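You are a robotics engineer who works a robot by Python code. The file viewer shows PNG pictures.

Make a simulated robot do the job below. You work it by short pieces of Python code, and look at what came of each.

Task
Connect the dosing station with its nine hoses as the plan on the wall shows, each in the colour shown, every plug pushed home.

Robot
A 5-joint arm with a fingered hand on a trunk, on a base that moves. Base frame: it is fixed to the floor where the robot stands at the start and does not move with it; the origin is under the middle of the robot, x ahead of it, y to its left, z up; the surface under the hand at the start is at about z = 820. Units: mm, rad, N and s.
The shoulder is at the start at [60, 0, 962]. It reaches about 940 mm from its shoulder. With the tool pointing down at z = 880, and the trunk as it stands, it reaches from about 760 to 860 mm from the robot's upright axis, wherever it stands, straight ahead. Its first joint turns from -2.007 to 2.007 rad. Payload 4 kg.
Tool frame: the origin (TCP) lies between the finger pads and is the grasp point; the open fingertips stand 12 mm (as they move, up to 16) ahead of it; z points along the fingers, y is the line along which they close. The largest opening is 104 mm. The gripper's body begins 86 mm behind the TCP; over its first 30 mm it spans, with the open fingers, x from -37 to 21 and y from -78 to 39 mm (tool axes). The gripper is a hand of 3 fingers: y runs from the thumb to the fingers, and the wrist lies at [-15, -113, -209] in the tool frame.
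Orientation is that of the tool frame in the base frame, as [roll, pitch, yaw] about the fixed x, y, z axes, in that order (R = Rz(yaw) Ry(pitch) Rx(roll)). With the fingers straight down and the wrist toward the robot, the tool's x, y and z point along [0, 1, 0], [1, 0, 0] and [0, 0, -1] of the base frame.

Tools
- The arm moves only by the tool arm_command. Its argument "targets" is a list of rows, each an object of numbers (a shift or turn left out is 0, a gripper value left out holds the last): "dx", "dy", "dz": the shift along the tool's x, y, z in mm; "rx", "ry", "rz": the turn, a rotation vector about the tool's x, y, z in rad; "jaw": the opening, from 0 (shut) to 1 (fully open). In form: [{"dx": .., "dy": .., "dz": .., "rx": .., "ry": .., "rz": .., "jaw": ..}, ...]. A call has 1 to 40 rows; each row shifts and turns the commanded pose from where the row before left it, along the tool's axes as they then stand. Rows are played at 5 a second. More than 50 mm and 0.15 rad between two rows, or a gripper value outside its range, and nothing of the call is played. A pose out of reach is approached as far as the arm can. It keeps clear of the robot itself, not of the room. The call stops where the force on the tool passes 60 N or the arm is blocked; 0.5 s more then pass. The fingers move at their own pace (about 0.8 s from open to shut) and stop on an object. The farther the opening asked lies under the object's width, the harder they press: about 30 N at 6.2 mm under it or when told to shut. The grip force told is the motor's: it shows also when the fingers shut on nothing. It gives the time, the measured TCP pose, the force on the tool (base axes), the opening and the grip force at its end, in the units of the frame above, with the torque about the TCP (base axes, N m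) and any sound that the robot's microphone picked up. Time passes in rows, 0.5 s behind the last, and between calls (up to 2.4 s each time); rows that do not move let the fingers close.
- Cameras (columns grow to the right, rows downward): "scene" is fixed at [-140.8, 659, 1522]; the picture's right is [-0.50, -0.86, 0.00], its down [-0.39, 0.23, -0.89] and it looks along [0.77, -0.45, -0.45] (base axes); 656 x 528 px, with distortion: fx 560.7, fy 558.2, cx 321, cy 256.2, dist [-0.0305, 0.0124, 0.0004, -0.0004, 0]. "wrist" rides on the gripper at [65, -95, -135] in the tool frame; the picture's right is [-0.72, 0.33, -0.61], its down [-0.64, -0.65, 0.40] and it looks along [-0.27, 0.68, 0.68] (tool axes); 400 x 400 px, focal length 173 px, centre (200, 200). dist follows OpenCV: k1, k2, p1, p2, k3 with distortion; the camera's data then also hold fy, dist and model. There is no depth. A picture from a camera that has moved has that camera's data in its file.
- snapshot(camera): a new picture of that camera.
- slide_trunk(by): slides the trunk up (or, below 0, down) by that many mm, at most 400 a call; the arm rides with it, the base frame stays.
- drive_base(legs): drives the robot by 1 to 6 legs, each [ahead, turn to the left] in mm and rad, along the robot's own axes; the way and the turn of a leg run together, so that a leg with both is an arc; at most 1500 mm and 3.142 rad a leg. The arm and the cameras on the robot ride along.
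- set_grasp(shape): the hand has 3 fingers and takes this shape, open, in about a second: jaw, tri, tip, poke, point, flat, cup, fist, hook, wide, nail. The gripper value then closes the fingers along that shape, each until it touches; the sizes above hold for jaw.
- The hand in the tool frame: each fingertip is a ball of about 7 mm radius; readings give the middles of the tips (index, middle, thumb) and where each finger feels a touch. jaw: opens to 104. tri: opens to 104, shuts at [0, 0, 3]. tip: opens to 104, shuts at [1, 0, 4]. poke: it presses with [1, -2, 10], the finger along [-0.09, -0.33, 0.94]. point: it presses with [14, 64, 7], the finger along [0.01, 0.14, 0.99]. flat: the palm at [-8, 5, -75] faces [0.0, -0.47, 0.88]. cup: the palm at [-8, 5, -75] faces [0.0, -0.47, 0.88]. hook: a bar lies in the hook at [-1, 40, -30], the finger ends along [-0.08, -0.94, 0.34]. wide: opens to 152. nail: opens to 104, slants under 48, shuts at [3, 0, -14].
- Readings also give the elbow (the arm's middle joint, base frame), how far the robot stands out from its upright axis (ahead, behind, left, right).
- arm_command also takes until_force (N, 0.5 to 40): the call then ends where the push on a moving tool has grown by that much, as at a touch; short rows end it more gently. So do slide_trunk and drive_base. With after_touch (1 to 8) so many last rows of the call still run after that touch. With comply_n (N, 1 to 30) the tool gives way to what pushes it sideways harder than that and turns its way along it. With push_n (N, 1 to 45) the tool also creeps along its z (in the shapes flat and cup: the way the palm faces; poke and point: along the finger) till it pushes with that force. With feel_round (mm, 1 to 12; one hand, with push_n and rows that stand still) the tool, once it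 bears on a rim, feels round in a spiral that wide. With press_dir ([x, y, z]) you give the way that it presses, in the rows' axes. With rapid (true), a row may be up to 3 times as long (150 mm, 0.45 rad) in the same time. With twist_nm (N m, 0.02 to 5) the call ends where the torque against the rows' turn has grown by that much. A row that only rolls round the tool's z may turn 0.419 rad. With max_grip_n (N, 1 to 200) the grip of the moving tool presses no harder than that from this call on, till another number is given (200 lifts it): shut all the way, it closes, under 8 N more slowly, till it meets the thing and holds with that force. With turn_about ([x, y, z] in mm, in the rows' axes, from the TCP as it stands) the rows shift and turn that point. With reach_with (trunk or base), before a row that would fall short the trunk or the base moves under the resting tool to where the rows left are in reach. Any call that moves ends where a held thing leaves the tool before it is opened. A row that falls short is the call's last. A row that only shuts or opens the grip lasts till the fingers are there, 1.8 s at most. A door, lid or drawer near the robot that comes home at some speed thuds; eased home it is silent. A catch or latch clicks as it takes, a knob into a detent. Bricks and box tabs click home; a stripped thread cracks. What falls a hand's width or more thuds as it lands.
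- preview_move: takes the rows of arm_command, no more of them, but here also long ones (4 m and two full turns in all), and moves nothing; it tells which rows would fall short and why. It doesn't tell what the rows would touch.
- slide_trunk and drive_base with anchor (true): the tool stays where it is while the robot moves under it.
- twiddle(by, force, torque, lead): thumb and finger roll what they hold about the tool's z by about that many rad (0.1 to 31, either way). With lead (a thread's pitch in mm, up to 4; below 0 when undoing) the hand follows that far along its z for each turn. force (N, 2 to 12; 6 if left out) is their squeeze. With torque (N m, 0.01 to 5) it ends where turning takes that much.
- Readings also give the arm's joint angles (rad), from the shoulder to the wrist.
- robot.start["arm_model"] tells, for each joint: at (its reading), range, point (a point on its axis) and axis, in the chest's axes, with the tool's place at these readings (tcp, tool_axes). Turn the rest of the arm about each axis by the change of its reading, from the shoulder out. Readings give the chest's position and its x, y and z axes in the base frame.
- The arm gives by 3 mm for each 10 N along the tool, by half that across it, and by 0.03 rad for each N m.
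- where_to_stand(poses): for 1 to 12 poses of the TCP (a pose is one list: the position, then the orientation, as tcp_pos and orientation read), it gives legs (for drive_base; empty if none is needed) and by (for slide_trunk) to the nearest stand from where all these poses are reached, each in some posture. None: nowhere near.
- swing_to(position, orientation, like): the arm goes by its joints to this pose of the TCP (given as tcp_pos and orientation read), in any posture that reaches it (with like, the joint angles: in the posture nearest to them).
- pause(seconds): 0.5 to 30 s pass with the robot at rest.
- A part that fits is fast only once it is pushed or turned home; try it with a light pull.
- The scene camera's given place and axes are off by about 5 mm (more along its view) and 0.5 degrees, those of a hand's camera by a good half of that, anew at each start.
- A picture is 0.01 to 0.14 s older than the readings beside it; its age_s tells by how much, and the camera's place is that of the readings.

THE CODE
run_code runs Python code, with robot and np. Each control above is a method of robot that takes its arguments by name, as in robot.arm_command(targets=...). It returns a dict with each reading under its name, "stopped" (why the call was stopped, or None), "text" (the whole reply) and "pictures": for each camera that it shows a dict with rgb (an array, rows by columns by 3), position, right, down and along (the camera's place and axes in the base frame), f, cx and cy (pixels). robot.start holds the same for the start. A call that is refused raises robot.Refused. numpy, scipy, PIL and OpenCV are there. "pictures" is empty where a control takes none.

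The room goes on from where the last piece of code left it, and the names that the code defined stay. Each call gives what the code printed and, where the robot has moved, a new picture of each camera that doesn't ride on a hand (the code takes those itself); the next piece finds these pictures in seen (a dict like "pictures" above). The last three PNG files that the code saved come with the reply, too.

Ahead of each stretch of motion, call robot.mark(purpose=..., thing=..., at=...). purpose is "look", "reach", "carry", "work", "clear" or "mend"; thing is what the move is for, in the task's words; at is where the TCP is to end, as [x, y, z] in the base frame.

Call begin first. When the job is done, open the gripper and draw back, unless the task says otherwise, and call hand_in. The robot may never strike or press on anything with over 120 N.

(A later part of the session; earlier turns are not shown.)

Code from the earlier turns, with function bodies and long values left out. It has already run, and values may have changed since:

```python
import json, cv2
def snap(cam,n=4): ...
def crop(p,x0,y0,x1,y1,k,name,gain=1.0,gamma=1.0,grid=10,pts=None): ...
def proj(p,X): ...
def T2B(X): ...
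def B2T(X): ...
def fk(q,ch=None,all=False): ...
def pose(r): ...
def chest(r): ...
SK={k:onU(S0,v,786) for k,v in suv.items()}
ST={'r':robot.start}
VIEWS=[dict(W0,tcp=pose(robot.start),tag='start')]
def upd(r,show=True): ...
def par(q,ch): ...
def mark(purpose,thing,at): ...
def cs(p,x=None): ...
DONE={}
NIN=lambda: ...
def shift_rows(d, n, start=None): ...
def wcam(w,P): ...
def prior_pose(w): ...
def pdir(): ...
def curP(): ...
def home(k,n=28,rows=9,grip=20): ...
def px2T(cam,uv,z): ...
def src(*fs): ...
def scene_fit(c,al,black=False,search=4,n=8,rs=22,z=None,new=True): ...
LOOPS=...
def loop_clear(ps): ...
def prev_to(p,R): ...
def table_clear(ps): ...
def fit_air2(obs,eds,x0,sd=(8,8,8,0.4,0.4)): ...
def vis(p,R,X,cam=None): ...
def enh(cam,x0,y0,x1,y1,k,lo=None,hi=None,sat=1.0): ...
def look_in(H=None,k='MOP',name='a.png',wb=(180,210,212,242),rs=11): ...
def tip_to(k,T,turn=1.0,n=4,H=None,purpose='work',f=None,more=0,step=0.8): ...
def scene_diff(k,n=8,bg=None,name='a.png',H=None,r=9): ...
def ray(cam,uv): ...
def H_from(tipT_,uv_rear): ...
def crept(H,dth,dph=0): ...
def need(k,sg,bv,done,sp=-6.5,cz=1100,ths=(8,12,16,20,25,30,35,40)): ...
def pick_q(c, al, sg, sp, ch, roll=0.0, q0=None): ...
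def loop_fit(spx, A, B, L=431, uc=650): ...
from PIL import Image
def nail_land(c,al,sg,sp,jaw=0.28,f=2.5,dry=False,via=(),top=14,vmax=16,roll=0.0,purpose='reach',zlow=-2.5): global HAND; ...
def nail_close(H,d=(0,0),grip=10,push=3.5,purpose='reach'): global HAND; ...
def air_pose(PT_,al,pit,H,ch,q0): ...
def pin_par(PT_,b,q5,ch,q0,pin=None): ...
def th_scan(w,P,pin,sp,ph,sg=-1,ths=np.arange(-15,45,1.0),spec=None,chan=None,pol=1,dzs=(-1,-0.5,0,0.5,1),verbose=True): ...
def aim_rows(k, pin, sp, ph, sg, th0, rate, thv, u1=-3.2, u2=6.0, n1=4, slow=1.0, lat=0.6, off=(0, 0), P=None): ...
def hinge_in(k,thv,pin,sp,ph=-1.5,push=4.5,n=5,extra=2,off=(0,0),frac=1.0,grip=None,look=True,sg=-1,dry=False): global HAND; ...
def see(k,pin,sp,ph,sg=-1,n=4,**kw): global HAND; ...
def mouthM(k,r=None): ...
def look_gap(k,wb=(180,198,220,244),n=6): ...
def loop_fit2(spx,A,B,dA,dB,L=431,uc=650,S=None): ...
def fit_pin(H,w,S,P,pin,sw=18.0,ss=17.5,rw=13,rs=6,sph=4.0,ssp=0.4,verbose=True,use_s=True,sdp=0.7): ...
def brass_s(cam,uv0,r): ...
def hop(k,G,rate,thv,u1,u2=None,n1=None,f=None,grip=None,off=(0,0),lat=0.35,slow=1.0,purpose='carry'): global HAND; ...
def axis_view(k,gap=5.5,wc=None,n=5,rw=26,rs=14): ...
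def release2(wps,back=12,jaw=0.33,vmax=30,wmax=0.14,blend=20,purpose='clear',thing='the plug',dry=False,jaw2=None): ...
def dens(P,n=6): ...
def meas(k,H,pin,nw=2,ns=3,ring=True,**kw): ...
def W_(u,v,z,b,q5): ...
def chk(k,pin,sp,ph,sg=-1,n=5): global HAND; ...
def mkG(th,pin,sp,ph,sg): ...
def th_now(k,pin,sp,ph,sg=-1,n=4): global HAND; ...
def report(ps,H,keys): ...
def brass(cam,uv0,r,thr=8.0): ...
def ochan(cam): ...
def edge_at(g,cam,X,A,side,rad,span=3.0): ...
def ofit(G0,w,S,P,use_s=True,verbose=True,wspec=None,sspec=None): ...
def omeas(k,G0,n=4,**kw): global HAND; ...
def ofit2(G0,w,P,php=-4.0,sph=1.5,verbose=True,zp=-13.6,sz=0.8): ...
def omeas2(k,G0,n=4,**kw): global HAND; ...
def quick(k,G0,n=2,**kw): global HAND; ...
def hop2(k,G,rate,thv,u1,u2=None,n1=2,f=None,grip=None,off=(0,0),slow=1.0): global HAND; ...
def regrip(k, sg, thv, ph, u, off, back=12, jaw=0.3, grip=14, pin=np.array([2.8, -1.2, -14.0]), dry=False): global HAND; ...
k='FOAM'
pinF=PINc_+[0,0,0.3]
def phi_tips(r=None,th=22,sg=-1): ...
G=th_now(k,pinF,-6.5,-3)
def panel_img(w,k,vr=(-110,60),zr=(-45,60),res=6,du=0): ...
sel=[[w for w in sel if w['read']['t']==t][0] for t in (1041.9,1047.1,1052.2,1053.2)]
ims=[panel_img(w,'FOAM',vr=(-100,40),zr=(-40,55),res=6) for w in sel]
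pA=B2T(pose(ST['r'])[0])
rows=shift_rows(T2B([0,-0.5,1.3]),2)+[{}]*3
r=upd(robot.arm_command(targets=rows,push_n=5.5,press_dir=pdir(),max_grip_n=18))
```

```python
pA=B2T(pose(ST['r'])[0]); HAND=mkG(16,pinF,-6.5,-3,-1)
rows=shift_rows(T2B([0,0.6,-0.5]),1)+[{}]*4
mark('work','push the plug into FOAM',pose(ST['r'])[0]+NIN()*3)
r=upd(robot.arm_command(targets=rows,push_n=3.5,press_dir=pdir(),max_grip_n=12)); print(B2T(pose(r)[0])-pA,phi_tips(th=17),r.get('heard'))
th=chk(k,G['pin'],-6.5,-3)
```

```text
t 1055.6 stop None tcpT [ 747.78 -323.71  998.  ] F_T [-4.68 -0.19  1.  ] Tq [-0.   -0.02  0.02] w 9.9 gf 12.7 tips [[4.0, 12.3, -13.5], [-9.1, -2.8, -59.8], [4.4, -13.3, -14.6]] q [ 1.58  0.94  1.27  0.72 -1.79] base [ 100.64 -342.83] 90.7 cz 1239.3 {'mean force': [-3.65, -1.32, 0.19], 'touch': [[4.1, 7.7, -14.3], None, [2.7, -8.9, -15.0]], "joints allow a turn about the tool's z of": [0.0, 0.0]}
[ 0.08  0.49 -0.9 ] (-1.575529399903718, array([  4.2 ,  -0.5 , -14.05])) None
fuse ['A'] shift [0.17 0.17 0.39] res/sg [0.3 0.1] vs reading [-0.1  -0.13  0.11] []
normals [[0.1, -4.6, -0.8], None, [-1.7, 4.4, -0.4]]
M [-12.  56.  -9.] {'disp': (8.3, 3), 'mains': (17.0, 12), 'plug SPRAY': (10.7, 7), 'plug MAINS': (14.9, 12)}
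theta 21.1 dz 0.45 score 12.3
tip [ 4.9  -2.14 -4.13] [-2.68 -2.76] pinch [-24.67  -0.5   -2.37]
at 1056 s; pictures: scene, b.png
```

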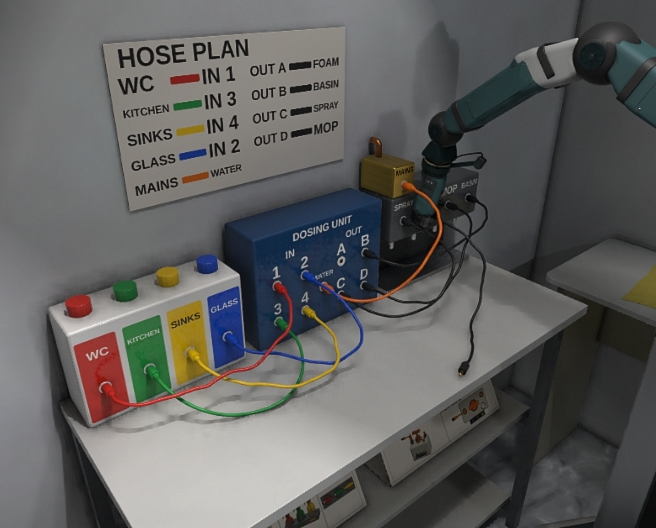

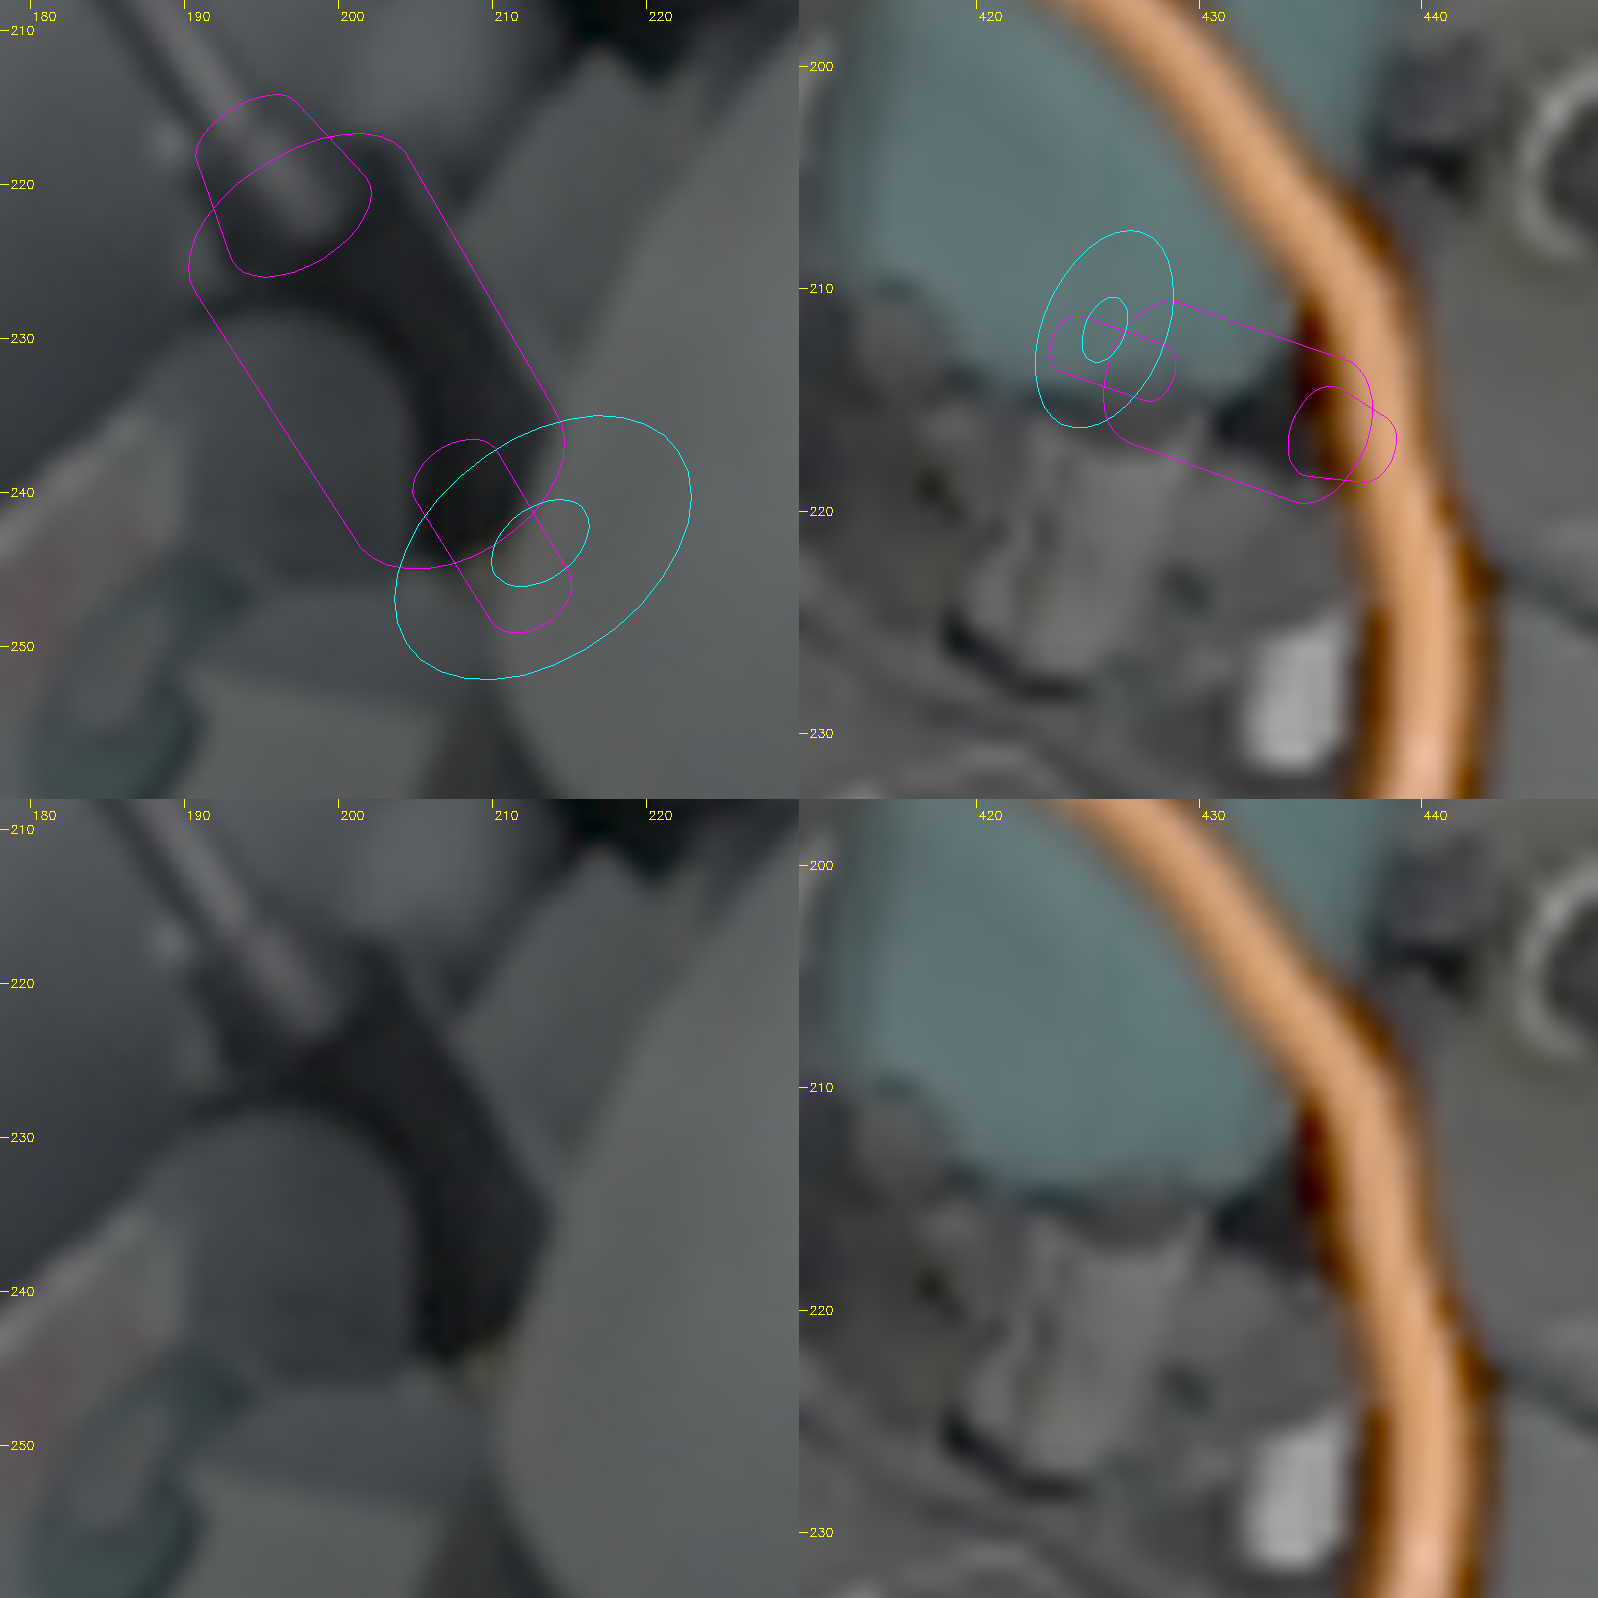

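```python
pA=B2T(pose(ST['r'])[0])
r=hinge_in(k,31,pinF+[0.8,0,-0.3],-6.5,-4,push=5,n=4,extra=2,off=(-0.6,-1.9),look=False,sg=-1,grip=12); print(phi_tips(th=31))
th=chk(k,pinF+[0.8,0,0],-6.5,-3)
```

```text
pinch [-25.62  -0.31  -2.07] shift [ 0.   -0.29  0.17]
[ 1.58  0.85  1.49  0.43 -1.97] 0.061 {'disp': (10.5, 1), 'plug SPRAY': (11.5, 7), 'plug MAINS': (20.4, 12)}
t 1057.0 stop None tcpT [ 751.35 -323.55  999.2 ] F_T [-4.58 -2.12 -0.9 ] Tq [-0.01  0.    0.02] w 10.2 gf 11.9 tips [[4.0, 12.3, -13.5], [-9.1, -2.8, -59.8], [4.4, -13.3, -14.6]] q [ 1.58  0.85  1.48  0.44 -1.97] base [ 100.62 -342.93] 90.7 cz 1239.3 {'mean force': [-4.19, -1.83, -2.06], 'touch': [[3.2, 7.0, -14.0], None, [3.5, -8.9, -12.9]], "joints allow a turn about the tool's z of": [0.0, 0.0]}
normals [[-0.8, -5.3, -0.5], None, [-0.9, 4.4, 1.7]]
HEARD None
(-2.0345072237450723, array([  4.2 ,  -0.5 , -14.05]))
fuse ['A'] shift [0.08 0.01 0.08] res/sg [0.1 0.1] vs reading [ 0.05 -0.57 -0.38] []
normals [[-0.8, -5.3, -0.5], None, [-0.9, 4.4, 1.7]]
M [-28.  42.  17.] {'disp': (13.3, 1), 'plug SPRAY': (11.9, 7), 'plug MAINS': (21.0, 12)}
theta 31.4 dz 0.35 score 12.0
tip [ 5.37 -2.   -4.12] [-0.14 -1.12] pinch [-24.3   -1.74  -3.32]
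at 1057 s; pictures: scene, b.png
```

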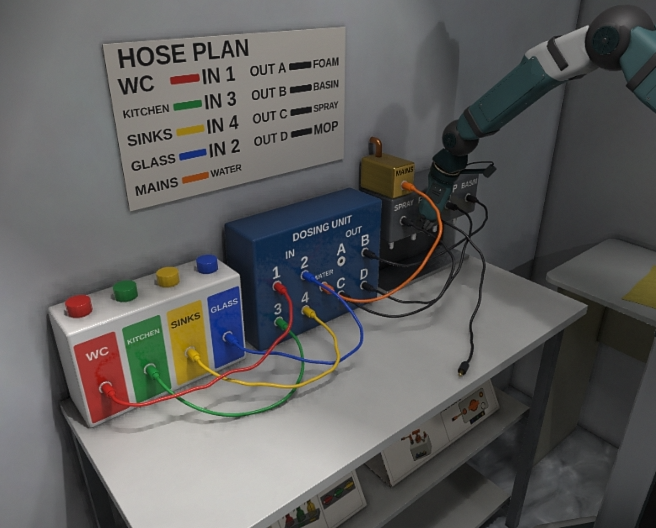

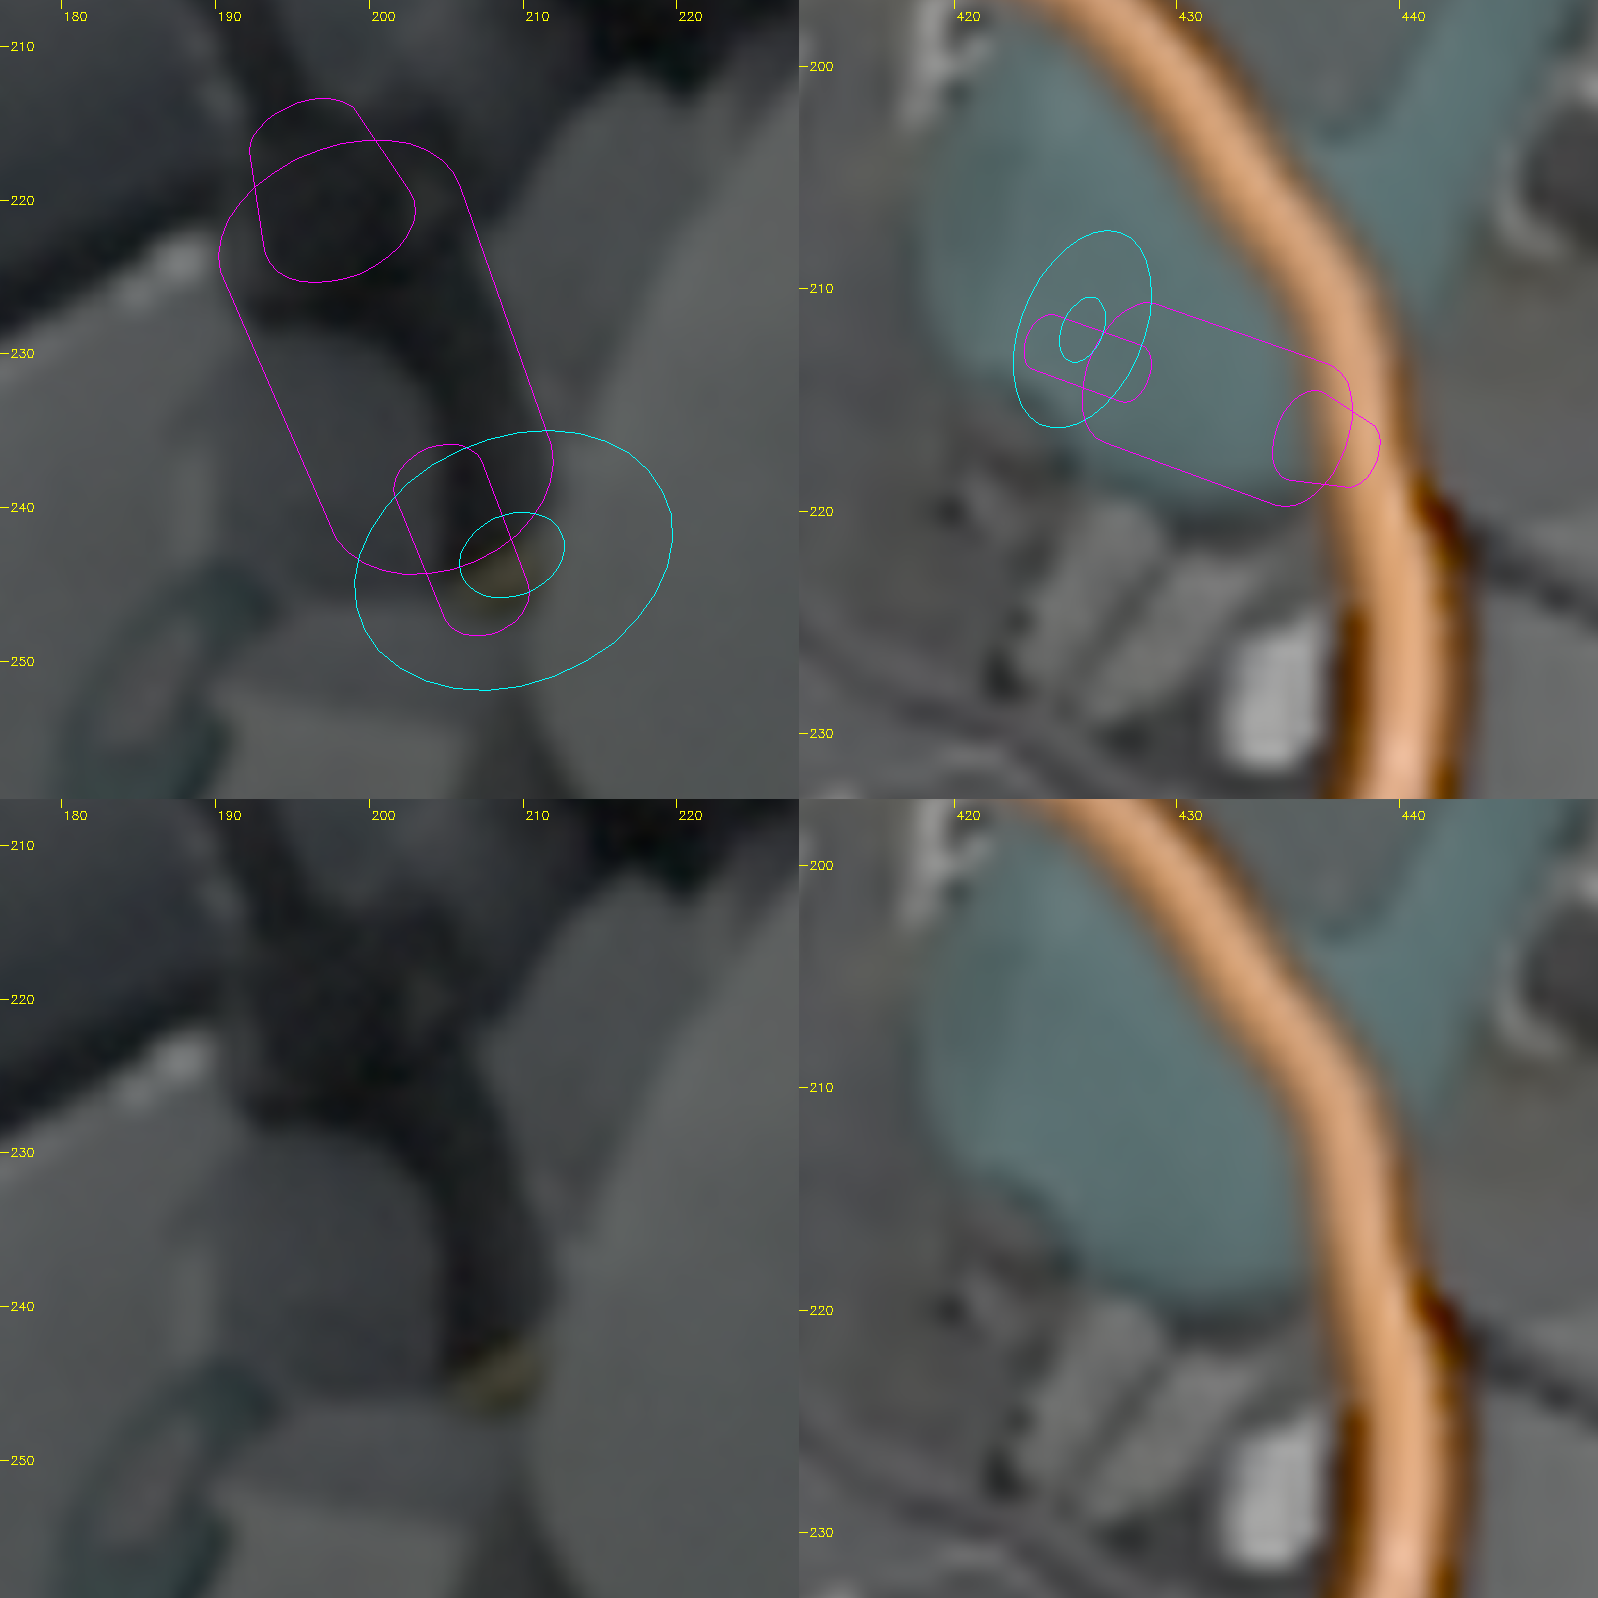

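```python
pA=B2T(pose(ST['r'])[0])
r=home(k,n=28,rows=9,grip=24); print(B2T(pose(r)[0])-pA,phi_tips(th=31)); print(r['text'][:200])
th=chk(k,pinF+[0.8,0,0],-6.5,-3)
```

```text
t 1059.2 stop None tcpT [ 759.63 -323.01  999.1 ] F_T [-25.59  -1.91  -0.1 ] Tq [-0.05 -0.14  0.13] w 10.9 gf 24.7 tips [[3.7, 10.8, -14.2], [-9.1, -2.8, -59.8], [8.6, -13.1, -16.5]] q [ 1.58  0.88  1.42  0.47 -1.97] base [ 100.64 -342.83] 90.7 cz 1239.3 {'mean force': [-19.09, -5.21, -1.4], 'touch': [[2.2, 7.5, -12.6], None, [6.8, -7.8, -14.8]], "joints allow a turn about the tool's z of": [0.0, 0.0]}
HEARD None
[ 8.28  0.54 -0.1 ] (-12.696828129055126, array([  6.15,  -1.15, -15.35]))
t: 1059.2
tcp_pos: [800.1, -203.0, 999.1]
orientation: [-2.346, 0.342, -2.564]
force: [-25.0, -5.8, -0.1]
mean force: [-19.09, -5.21, -1.4]
wrist_torque: [-0.03, -0.15, 0.13]
width: 10.9
gripper_force
fuse ['A'] shift [ 0.25 -0.23 -0.21] res/sg [-0.2  0.2] vs reading [-0.39  0.14 -0.88] []
normals [[-1.5, -3.3, 1.6], None, [-1.8, 5.3, 1.7]]
M [-75. 169. -11.] {'disp': (5.5, 1), 'plug SPRAY': (7.5, 7), 'plug MAINS': (20.3, 12)}
theta 34.1 dz -0.0 score 7.9
tip [12.99 -1.41 -5.6 ] [-1.74 -3.33] pinch [-16.44  -0.52  -3.89]
at 1059 s; pictures: scene, b.png
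```

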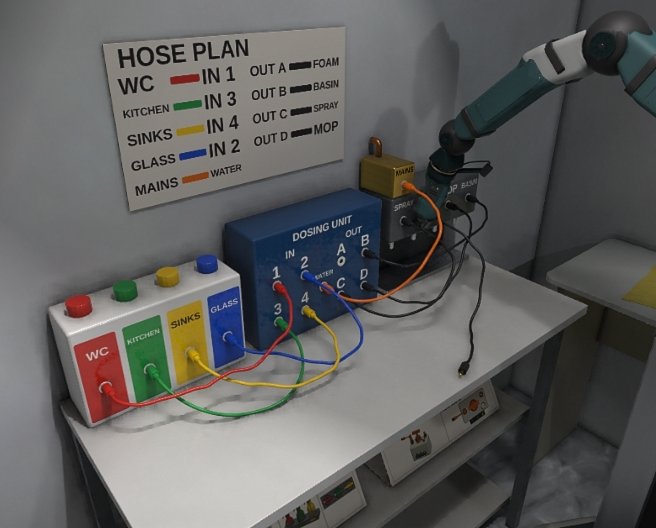

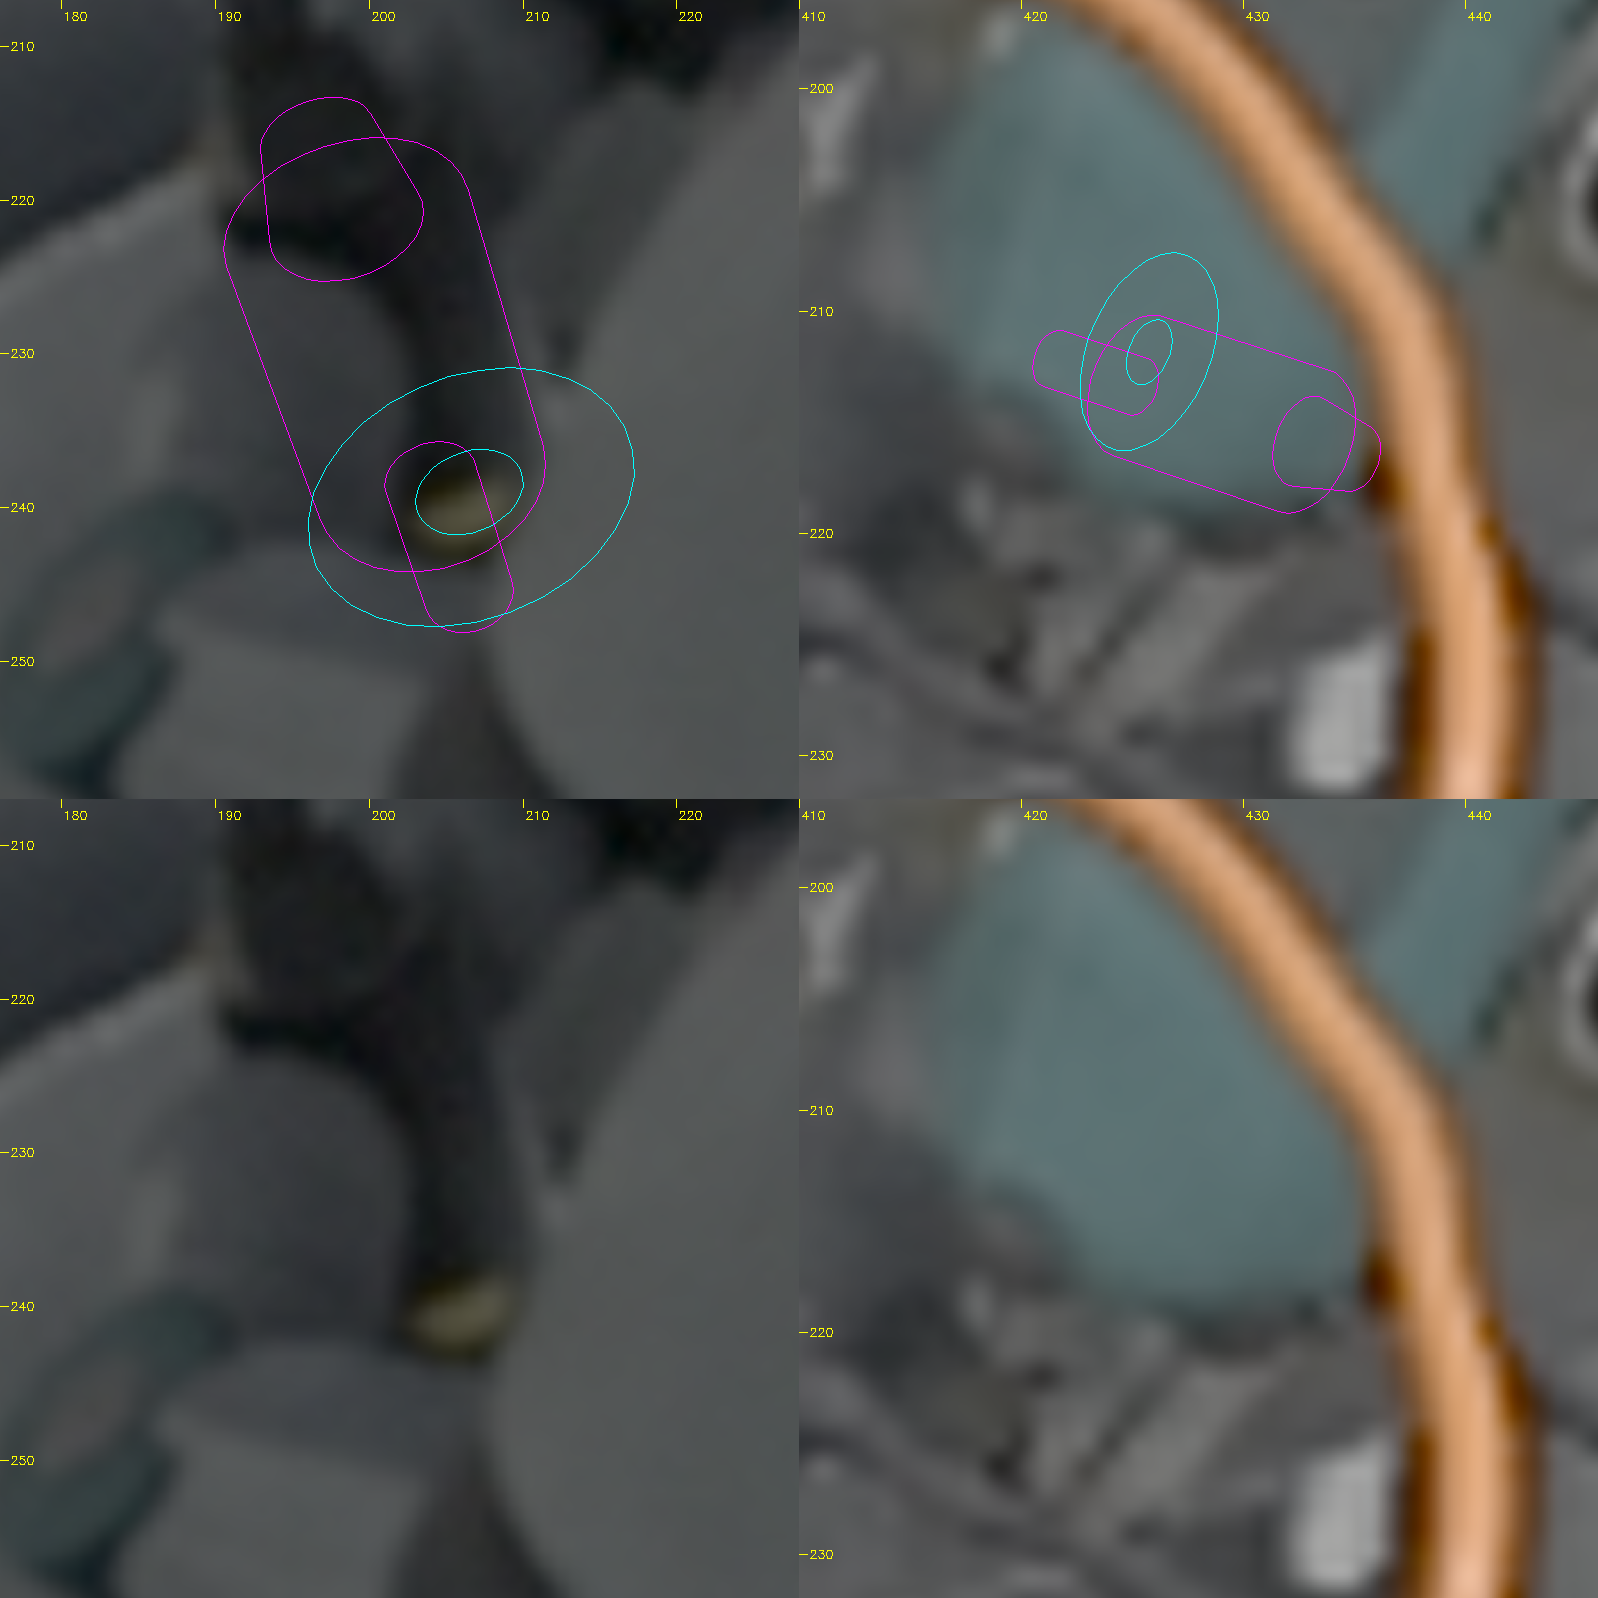

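```python
pA=B2T(pose(ST['r'])[0]); HAND=mkG(32,pinF,-4,-3,-1)
rows=shift_rows(T2B([0,0.3,2.6]),2)+[{}]*3
mark('work','push the plug home in FOAM',pose(ST['r'])[0]+NIN()*4)
r=upd(robot.arm_command(targets=rows,push_n=29,press_dir=pdir(),max_grip_n=27)); print(B2T(pose(r)[0])-pA,phi_tips(th=31),'HEARD',r.get('heard'))
th=chk(k,pinF+[2.5,0,0],-3,-3)
```

```text
t 1060.5 stop None tcpT [ 765.02 -322.13 1001.7 ] F_T [-25.03  -4.83  -3.5 ] Tq [ 0.02 -0.1   0.21] w 10.2 gf 26.9 tips [[3.3, 12.2, -14.9], [-9.1, -2.8, -59.8], [7.4, -12.5, -16.7]] q [ 1.58  0.89  1.4   0.49 -1.97] base [ 100.64 -342.83] 90.7 cz 1239.3 {'mean force': [-20.4, -5.65, -2.6], 'touch': [[2.9, 6.9, -11.6], None, [6.8, -8.2, -14.1]], "joints allow a turn about the tool's z of": [0.0, 0.0], 'heard': 'snap'}
[5.4  0.88 2.6 ] (-10.193760180178865, array([  5.35,  -0.15, -15.8 ])) HEARD snap
fuse ['A'] shift [ 0.35 -0.11  0.05] res/sg [0.  0.3] vs reading [-0.65 -0.4  -1.16] []
normals [[-0.4, -5.3, 3.3], None, [-0.6, 4.3, 2.6]]
M [ -4. 139.  75.] {'disp': (0.3, 1), 'mains': (21.4, 12), 'plug SPRAY': (7.6, 7), 'plug MAINS': (18.7, 12)}
theta 37.5 dz -0.5 score 14.3
tip [12.8  -2.4  -4.49] [-4.09 -6.02] pinch [-12.74  -0.83  -2.1 ]
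at 1061 s; pictures: scene, b.png
```

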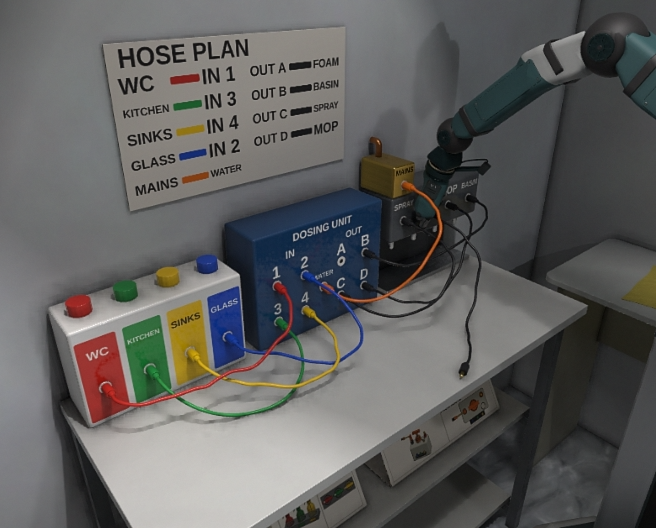

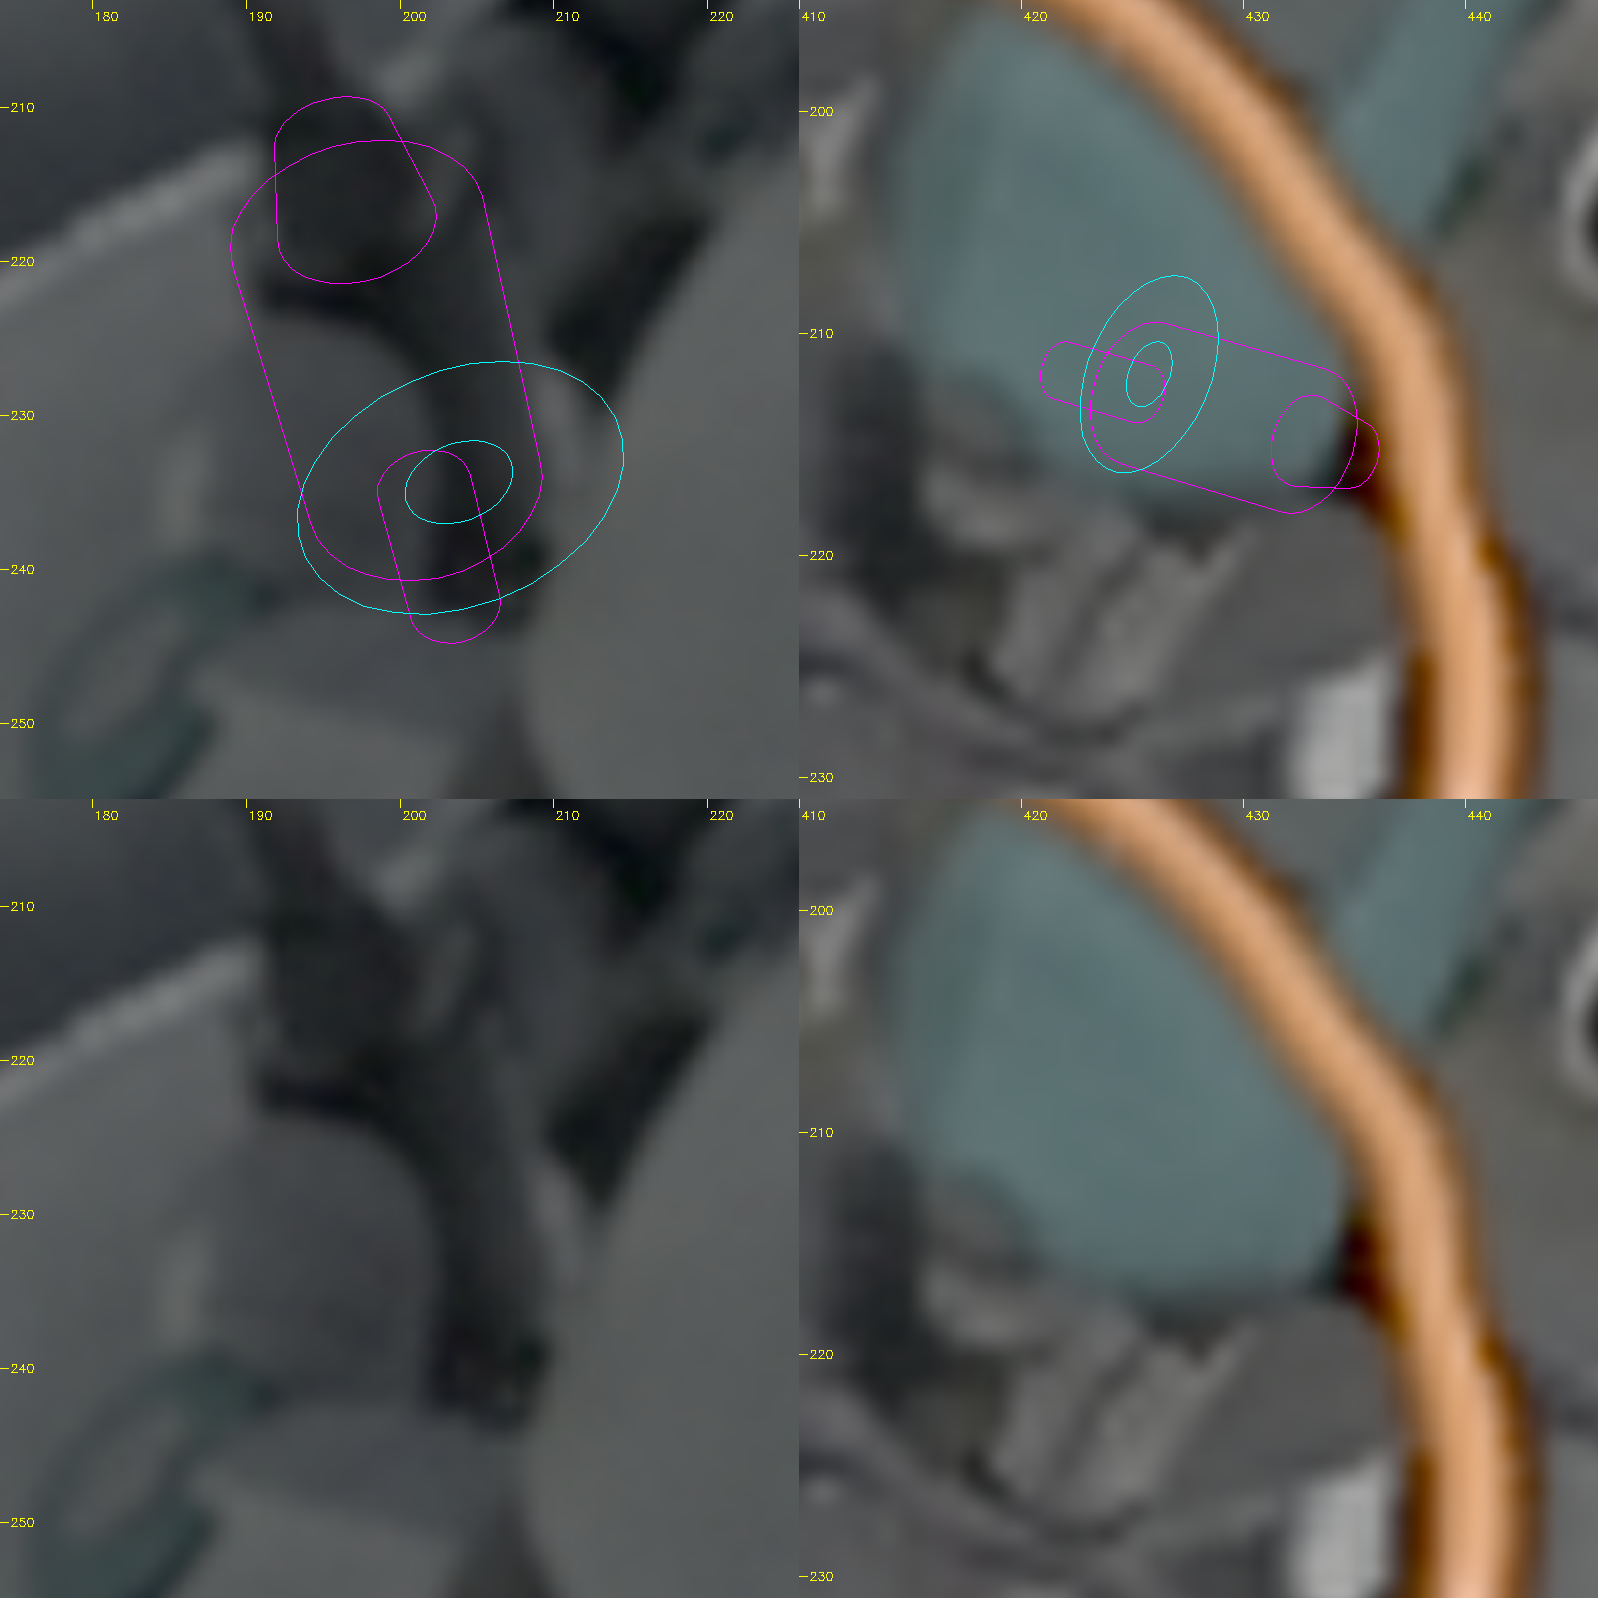

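```python
DONE['FOAM']='black'
s=snap('scene',8); cam=cs(s); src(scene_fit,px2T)
crop(cam,430,220,540,400,6,'a.png',gamma=0.8,grid=10)
crop(cam,448,352,482,386,24,'b.png',gamma=0.8,grid=5)
```

```text
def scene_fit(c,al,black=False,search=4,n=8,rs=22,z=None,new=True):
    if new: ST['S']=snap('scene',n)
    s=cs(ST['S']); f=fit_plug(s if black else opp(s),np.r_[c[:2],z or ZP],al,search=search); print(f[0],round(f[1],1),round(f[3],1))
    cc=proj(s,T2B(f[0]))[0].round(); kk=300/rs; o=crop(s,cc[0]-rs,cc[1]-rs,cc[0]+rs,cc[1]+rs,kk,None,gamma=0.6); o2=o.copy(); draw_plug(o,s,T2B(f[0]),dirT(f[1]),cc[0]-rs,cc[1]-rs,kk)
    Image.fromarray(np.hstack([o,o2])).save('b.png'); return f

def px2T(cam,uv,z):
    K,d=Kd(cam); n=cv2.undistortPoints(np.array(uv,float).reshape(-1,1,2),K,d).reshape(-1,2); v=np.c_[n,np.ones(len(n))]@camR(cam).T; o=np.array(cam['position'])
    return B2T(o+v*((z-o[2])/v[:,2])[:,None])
at 1061 s; pictures: a.png, b.png
```

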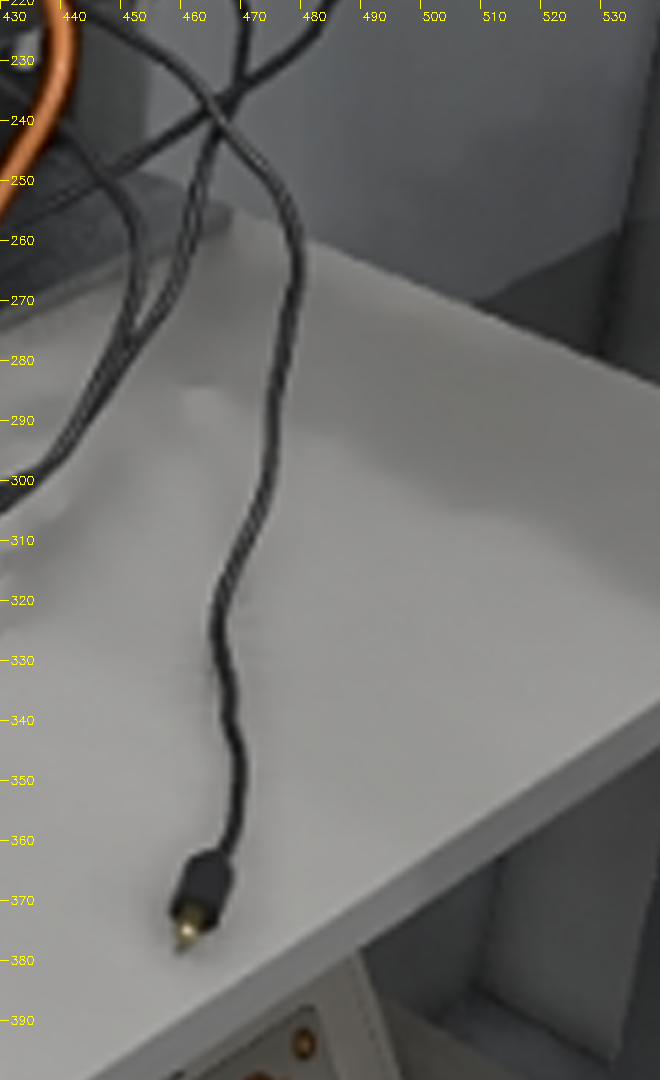

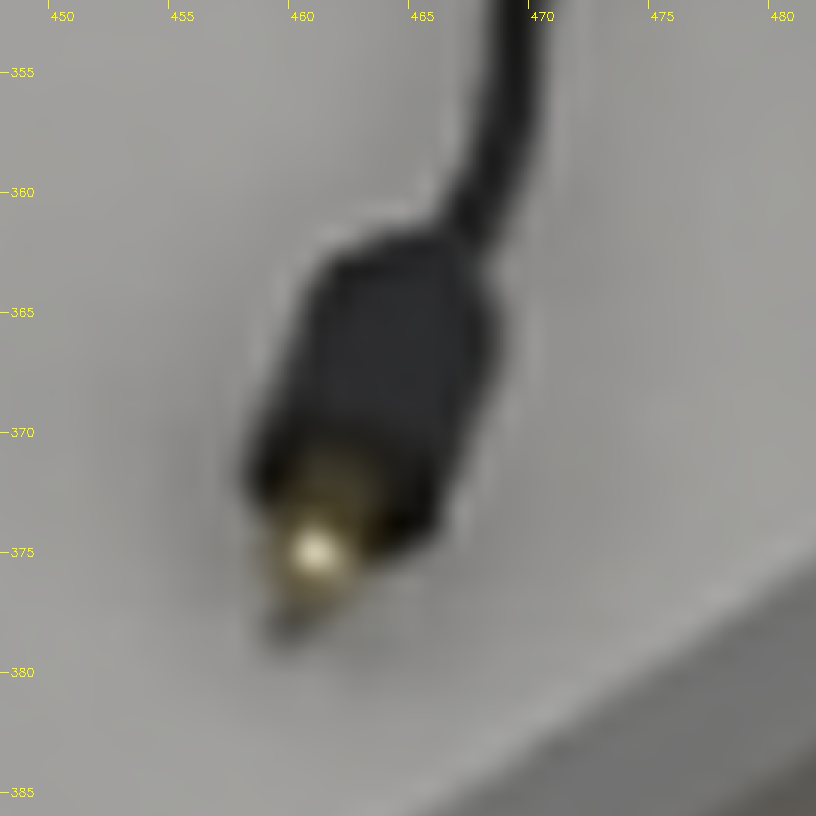

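```python
c0=px2T(cam,[[463.5,368]],828.4)[0]; c1=px2T(cam,[[461,375]],828.4)[0]; al0=np.degrees(np.arctan2(*(c1-c0)[1::-1])); print(c0,al0)
fL=scene_fit(c0,al0,black=True); cL,alL=fL[0],fL[1]
print(px2T(cam,[[469,355],[469.5,345],[468,335],[466,326],[468,317]],823).round(0))
for bv in (-343,-250,-150,-50,50,150,250):
    need('A',1,bv,DONE,cz=1239,ths=(10,15,20,25,30,35))
```

```text
[ 463.11 -104.23  828.4 ] 116.39451847201583
[ 461.58 -102.89  828.4 ] 113.9 14.5
[[ 487. -153.  823.]
 [ 508. -183.  823.]
 [ 533. -210.  823.]
 [ 557. -235.  823.]
 [ 577. -268.  823.]]
A 1 base -343 
   10: plug B (1.7, 4) | plug B 1.7
   15: plug B (2.7, 4) | plug B 2.6
   20: plug B (2.5, 7) | plug B 1.1
   25: plug B (1.7, 6) | plug B 1.2
   30: plug B (-1.5, 6) | plug B -1.5
   35: plug B (-4.1, 6) | plug B -4.1
A 1 base -250 
   10: plug B (1.2, 4) | plug B 1.2
   15: plug B (1.9, 4) | plug B 1.8
   20: plug B (3.4, 4) | plug B 2.8
   25: plug B (3.8, 7) | plug B 3.4
   30: plug B (2.4, 6) | plug B 2.5
   35: plug B (-0.4, 6) | plug B -0.4
A 1 base -150 
   10: plug B (0.8, 4) | plug B 0.8
   15: plug B (1.2, 4) | plug B 1.1
   20: plug B (2.3, 4) | plug B 1.6
   25: plug B (4.0, 4) | plug B 2.6
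   30: plug B (6.4, 4) | plug B 4.3
   35: plug B (4.3, 6) | plug B 4.3
A 1 base -50 
   10: plug B (0.5, 4) | plug B 0.5
   15: plug B (0.6, 4) | plug B 0.5
   20: plug B (1.5, 4) | plug B 0.8
   25: plug B (2.9, 4) | plug B 1.4
   30: plug B (4.9, 4) | plug B 2.5
   35: plug B (7.2, 4) | plug B 4.4
A 1 base 50 
   10: plug B (0.3, 4) | plug B 0.2
   15: plug B (0.3, 4) | plug B 0.2
   20: plug B (1.0, 4) | plug B 0.4
   25: plug B (2.3, 4) | plug B 0.7
   30: plug B (4.0, 4) | plug B 1.5
   35: plug B (6.0, 4) | plug B 2.9
A 1 base 150 
   10: unreach
   15: unreach
   20: unreach
   25: unreach
   30: unreach
   35: unreach
A 1 base 250 
   10: unreach
   15: unreach
   20: unreach
   25: unreach
   30: unreach
   35: unreach
at 1061 s; pictures: b.png
```

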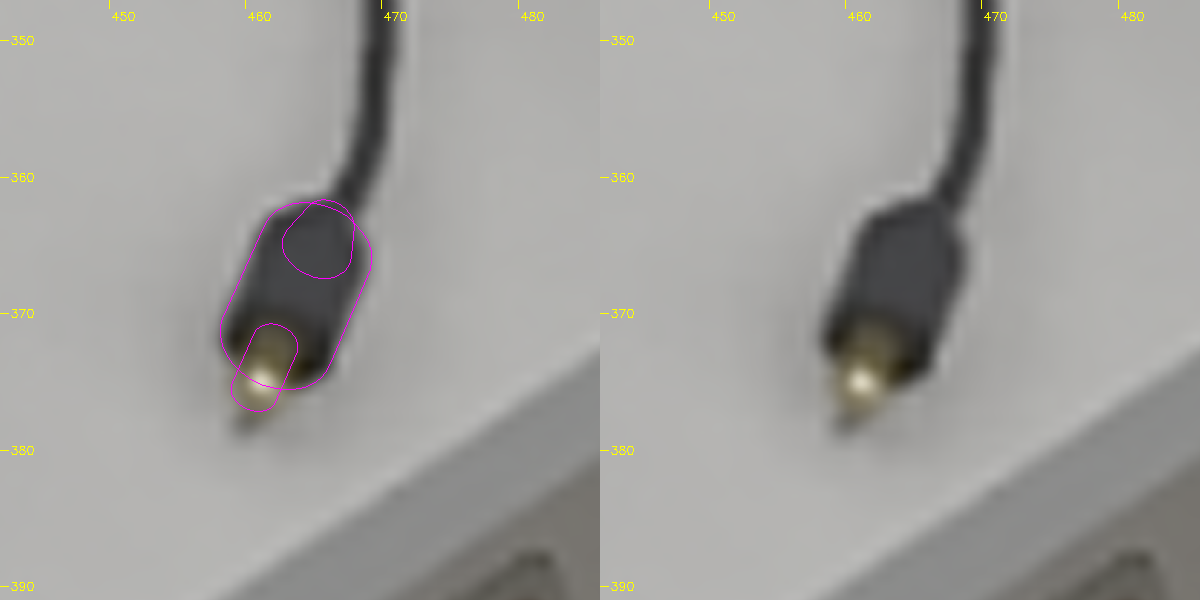

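```python
from scipy.interpolate import CubicSpline
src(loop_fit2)
def dense(P,n=40):
    P=np.array(P,float); t=np.r_[0,np.cumsum(np.linalg.norm(np.diff(P,axis=0),axis=1))]; return CubicSpline(t,P)(np.linspace(0,t[-1],n))
Hs=dense([(735,-317,1010),(700,-318,1007),(665,-320,996),(632,-322,975),(608,-318,940),(598,-305,895),(590,-287,850),(577,-266,826),(557,-235,823),(533,-210,823),(508,-183,823),(487,-153,823),(470,-122,827)],45)
o=crop(cam,400,190,540,400,5,None,gamma=0.8)
for u_ in proj(cam,T2B(Hs)): cv2.circle(o,(int((u_[0]-400)*5),int((u_[1]-190)*5)),2,(255,0,255),-1)
w=ST['W']; wc=wcam(w,curP()); o2=crop(wc,0,0,400,400,2.6,None,gamma=0.7)
for u_ in proj(wc,T2B(Hs)): cv2.circle(o2,(int(u_[0]*2.6),int(u_[1]*2.6)),2,(255,0,255),-1)
Image.fromarray(np.hstack([o[:1039],o2[:1039]])).save('a.png'); print(np.linalg.norm(np.diff(Hs,axis=0),axis=1).sum(),{k_:round(np.linalg.norm(np.diff(L,axis=0),axis=1).sum()) for k_,L in LOOPS.items()})
ch=chest(ST['r'])
for dal in (0,10,15,20):
    q,H=pick_q(cL,alL-dal,1,-6.3,ch); print(dal,q.round(2),np.degrees(np.arcsin(H['a'][2])).round(1),B2T(par(q,ch)[:3]).round(0),par(q,ch)[3:].round(2),table_clear([fk(q,ch)]),loop_clear([fk(q,ch)]))
```

```text
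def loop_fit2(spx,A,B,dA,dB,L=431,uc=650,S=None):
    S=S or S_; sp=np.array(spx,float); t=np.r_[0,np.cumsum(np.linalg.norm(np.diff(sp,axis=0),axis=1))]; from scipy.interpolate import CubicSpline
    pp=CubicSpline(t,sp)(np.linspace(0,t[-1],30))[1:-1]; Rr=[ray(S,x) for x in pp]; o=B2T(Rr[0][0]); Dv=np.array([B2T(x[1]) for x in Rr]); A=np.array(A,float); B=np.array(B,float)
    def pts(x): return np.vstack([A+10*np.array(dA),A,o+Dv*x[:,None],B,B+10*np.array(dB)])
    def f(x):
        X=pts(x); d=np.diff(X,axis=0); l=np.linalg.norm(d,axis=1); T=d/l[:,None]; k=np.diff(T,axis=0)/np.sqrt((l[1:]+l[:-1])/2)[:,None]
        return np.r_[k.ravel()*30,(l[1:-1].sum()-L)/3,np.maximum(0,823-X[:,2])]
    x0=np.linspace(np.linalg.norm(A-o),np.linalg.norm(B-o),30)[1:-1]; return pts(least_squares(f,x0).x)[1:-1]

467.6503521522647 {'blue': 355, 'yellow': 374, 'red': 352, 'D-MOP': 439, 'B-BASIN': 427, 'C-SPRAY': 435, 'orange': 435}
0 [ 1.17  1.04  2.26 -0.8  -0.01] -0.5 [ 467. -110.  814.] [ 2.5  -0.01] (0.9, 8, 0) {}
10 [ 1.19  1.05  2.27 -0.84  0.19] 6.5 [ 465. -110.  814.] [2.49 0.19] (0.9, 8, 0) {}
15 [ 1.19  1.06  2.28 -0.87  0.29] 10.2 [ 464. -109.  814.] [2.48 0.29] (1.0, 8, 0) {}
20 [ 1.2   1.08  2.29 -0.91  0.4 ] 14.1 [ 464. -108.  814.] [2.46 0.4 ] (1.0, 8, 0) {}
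at 1061 s; pictures: a.png
```

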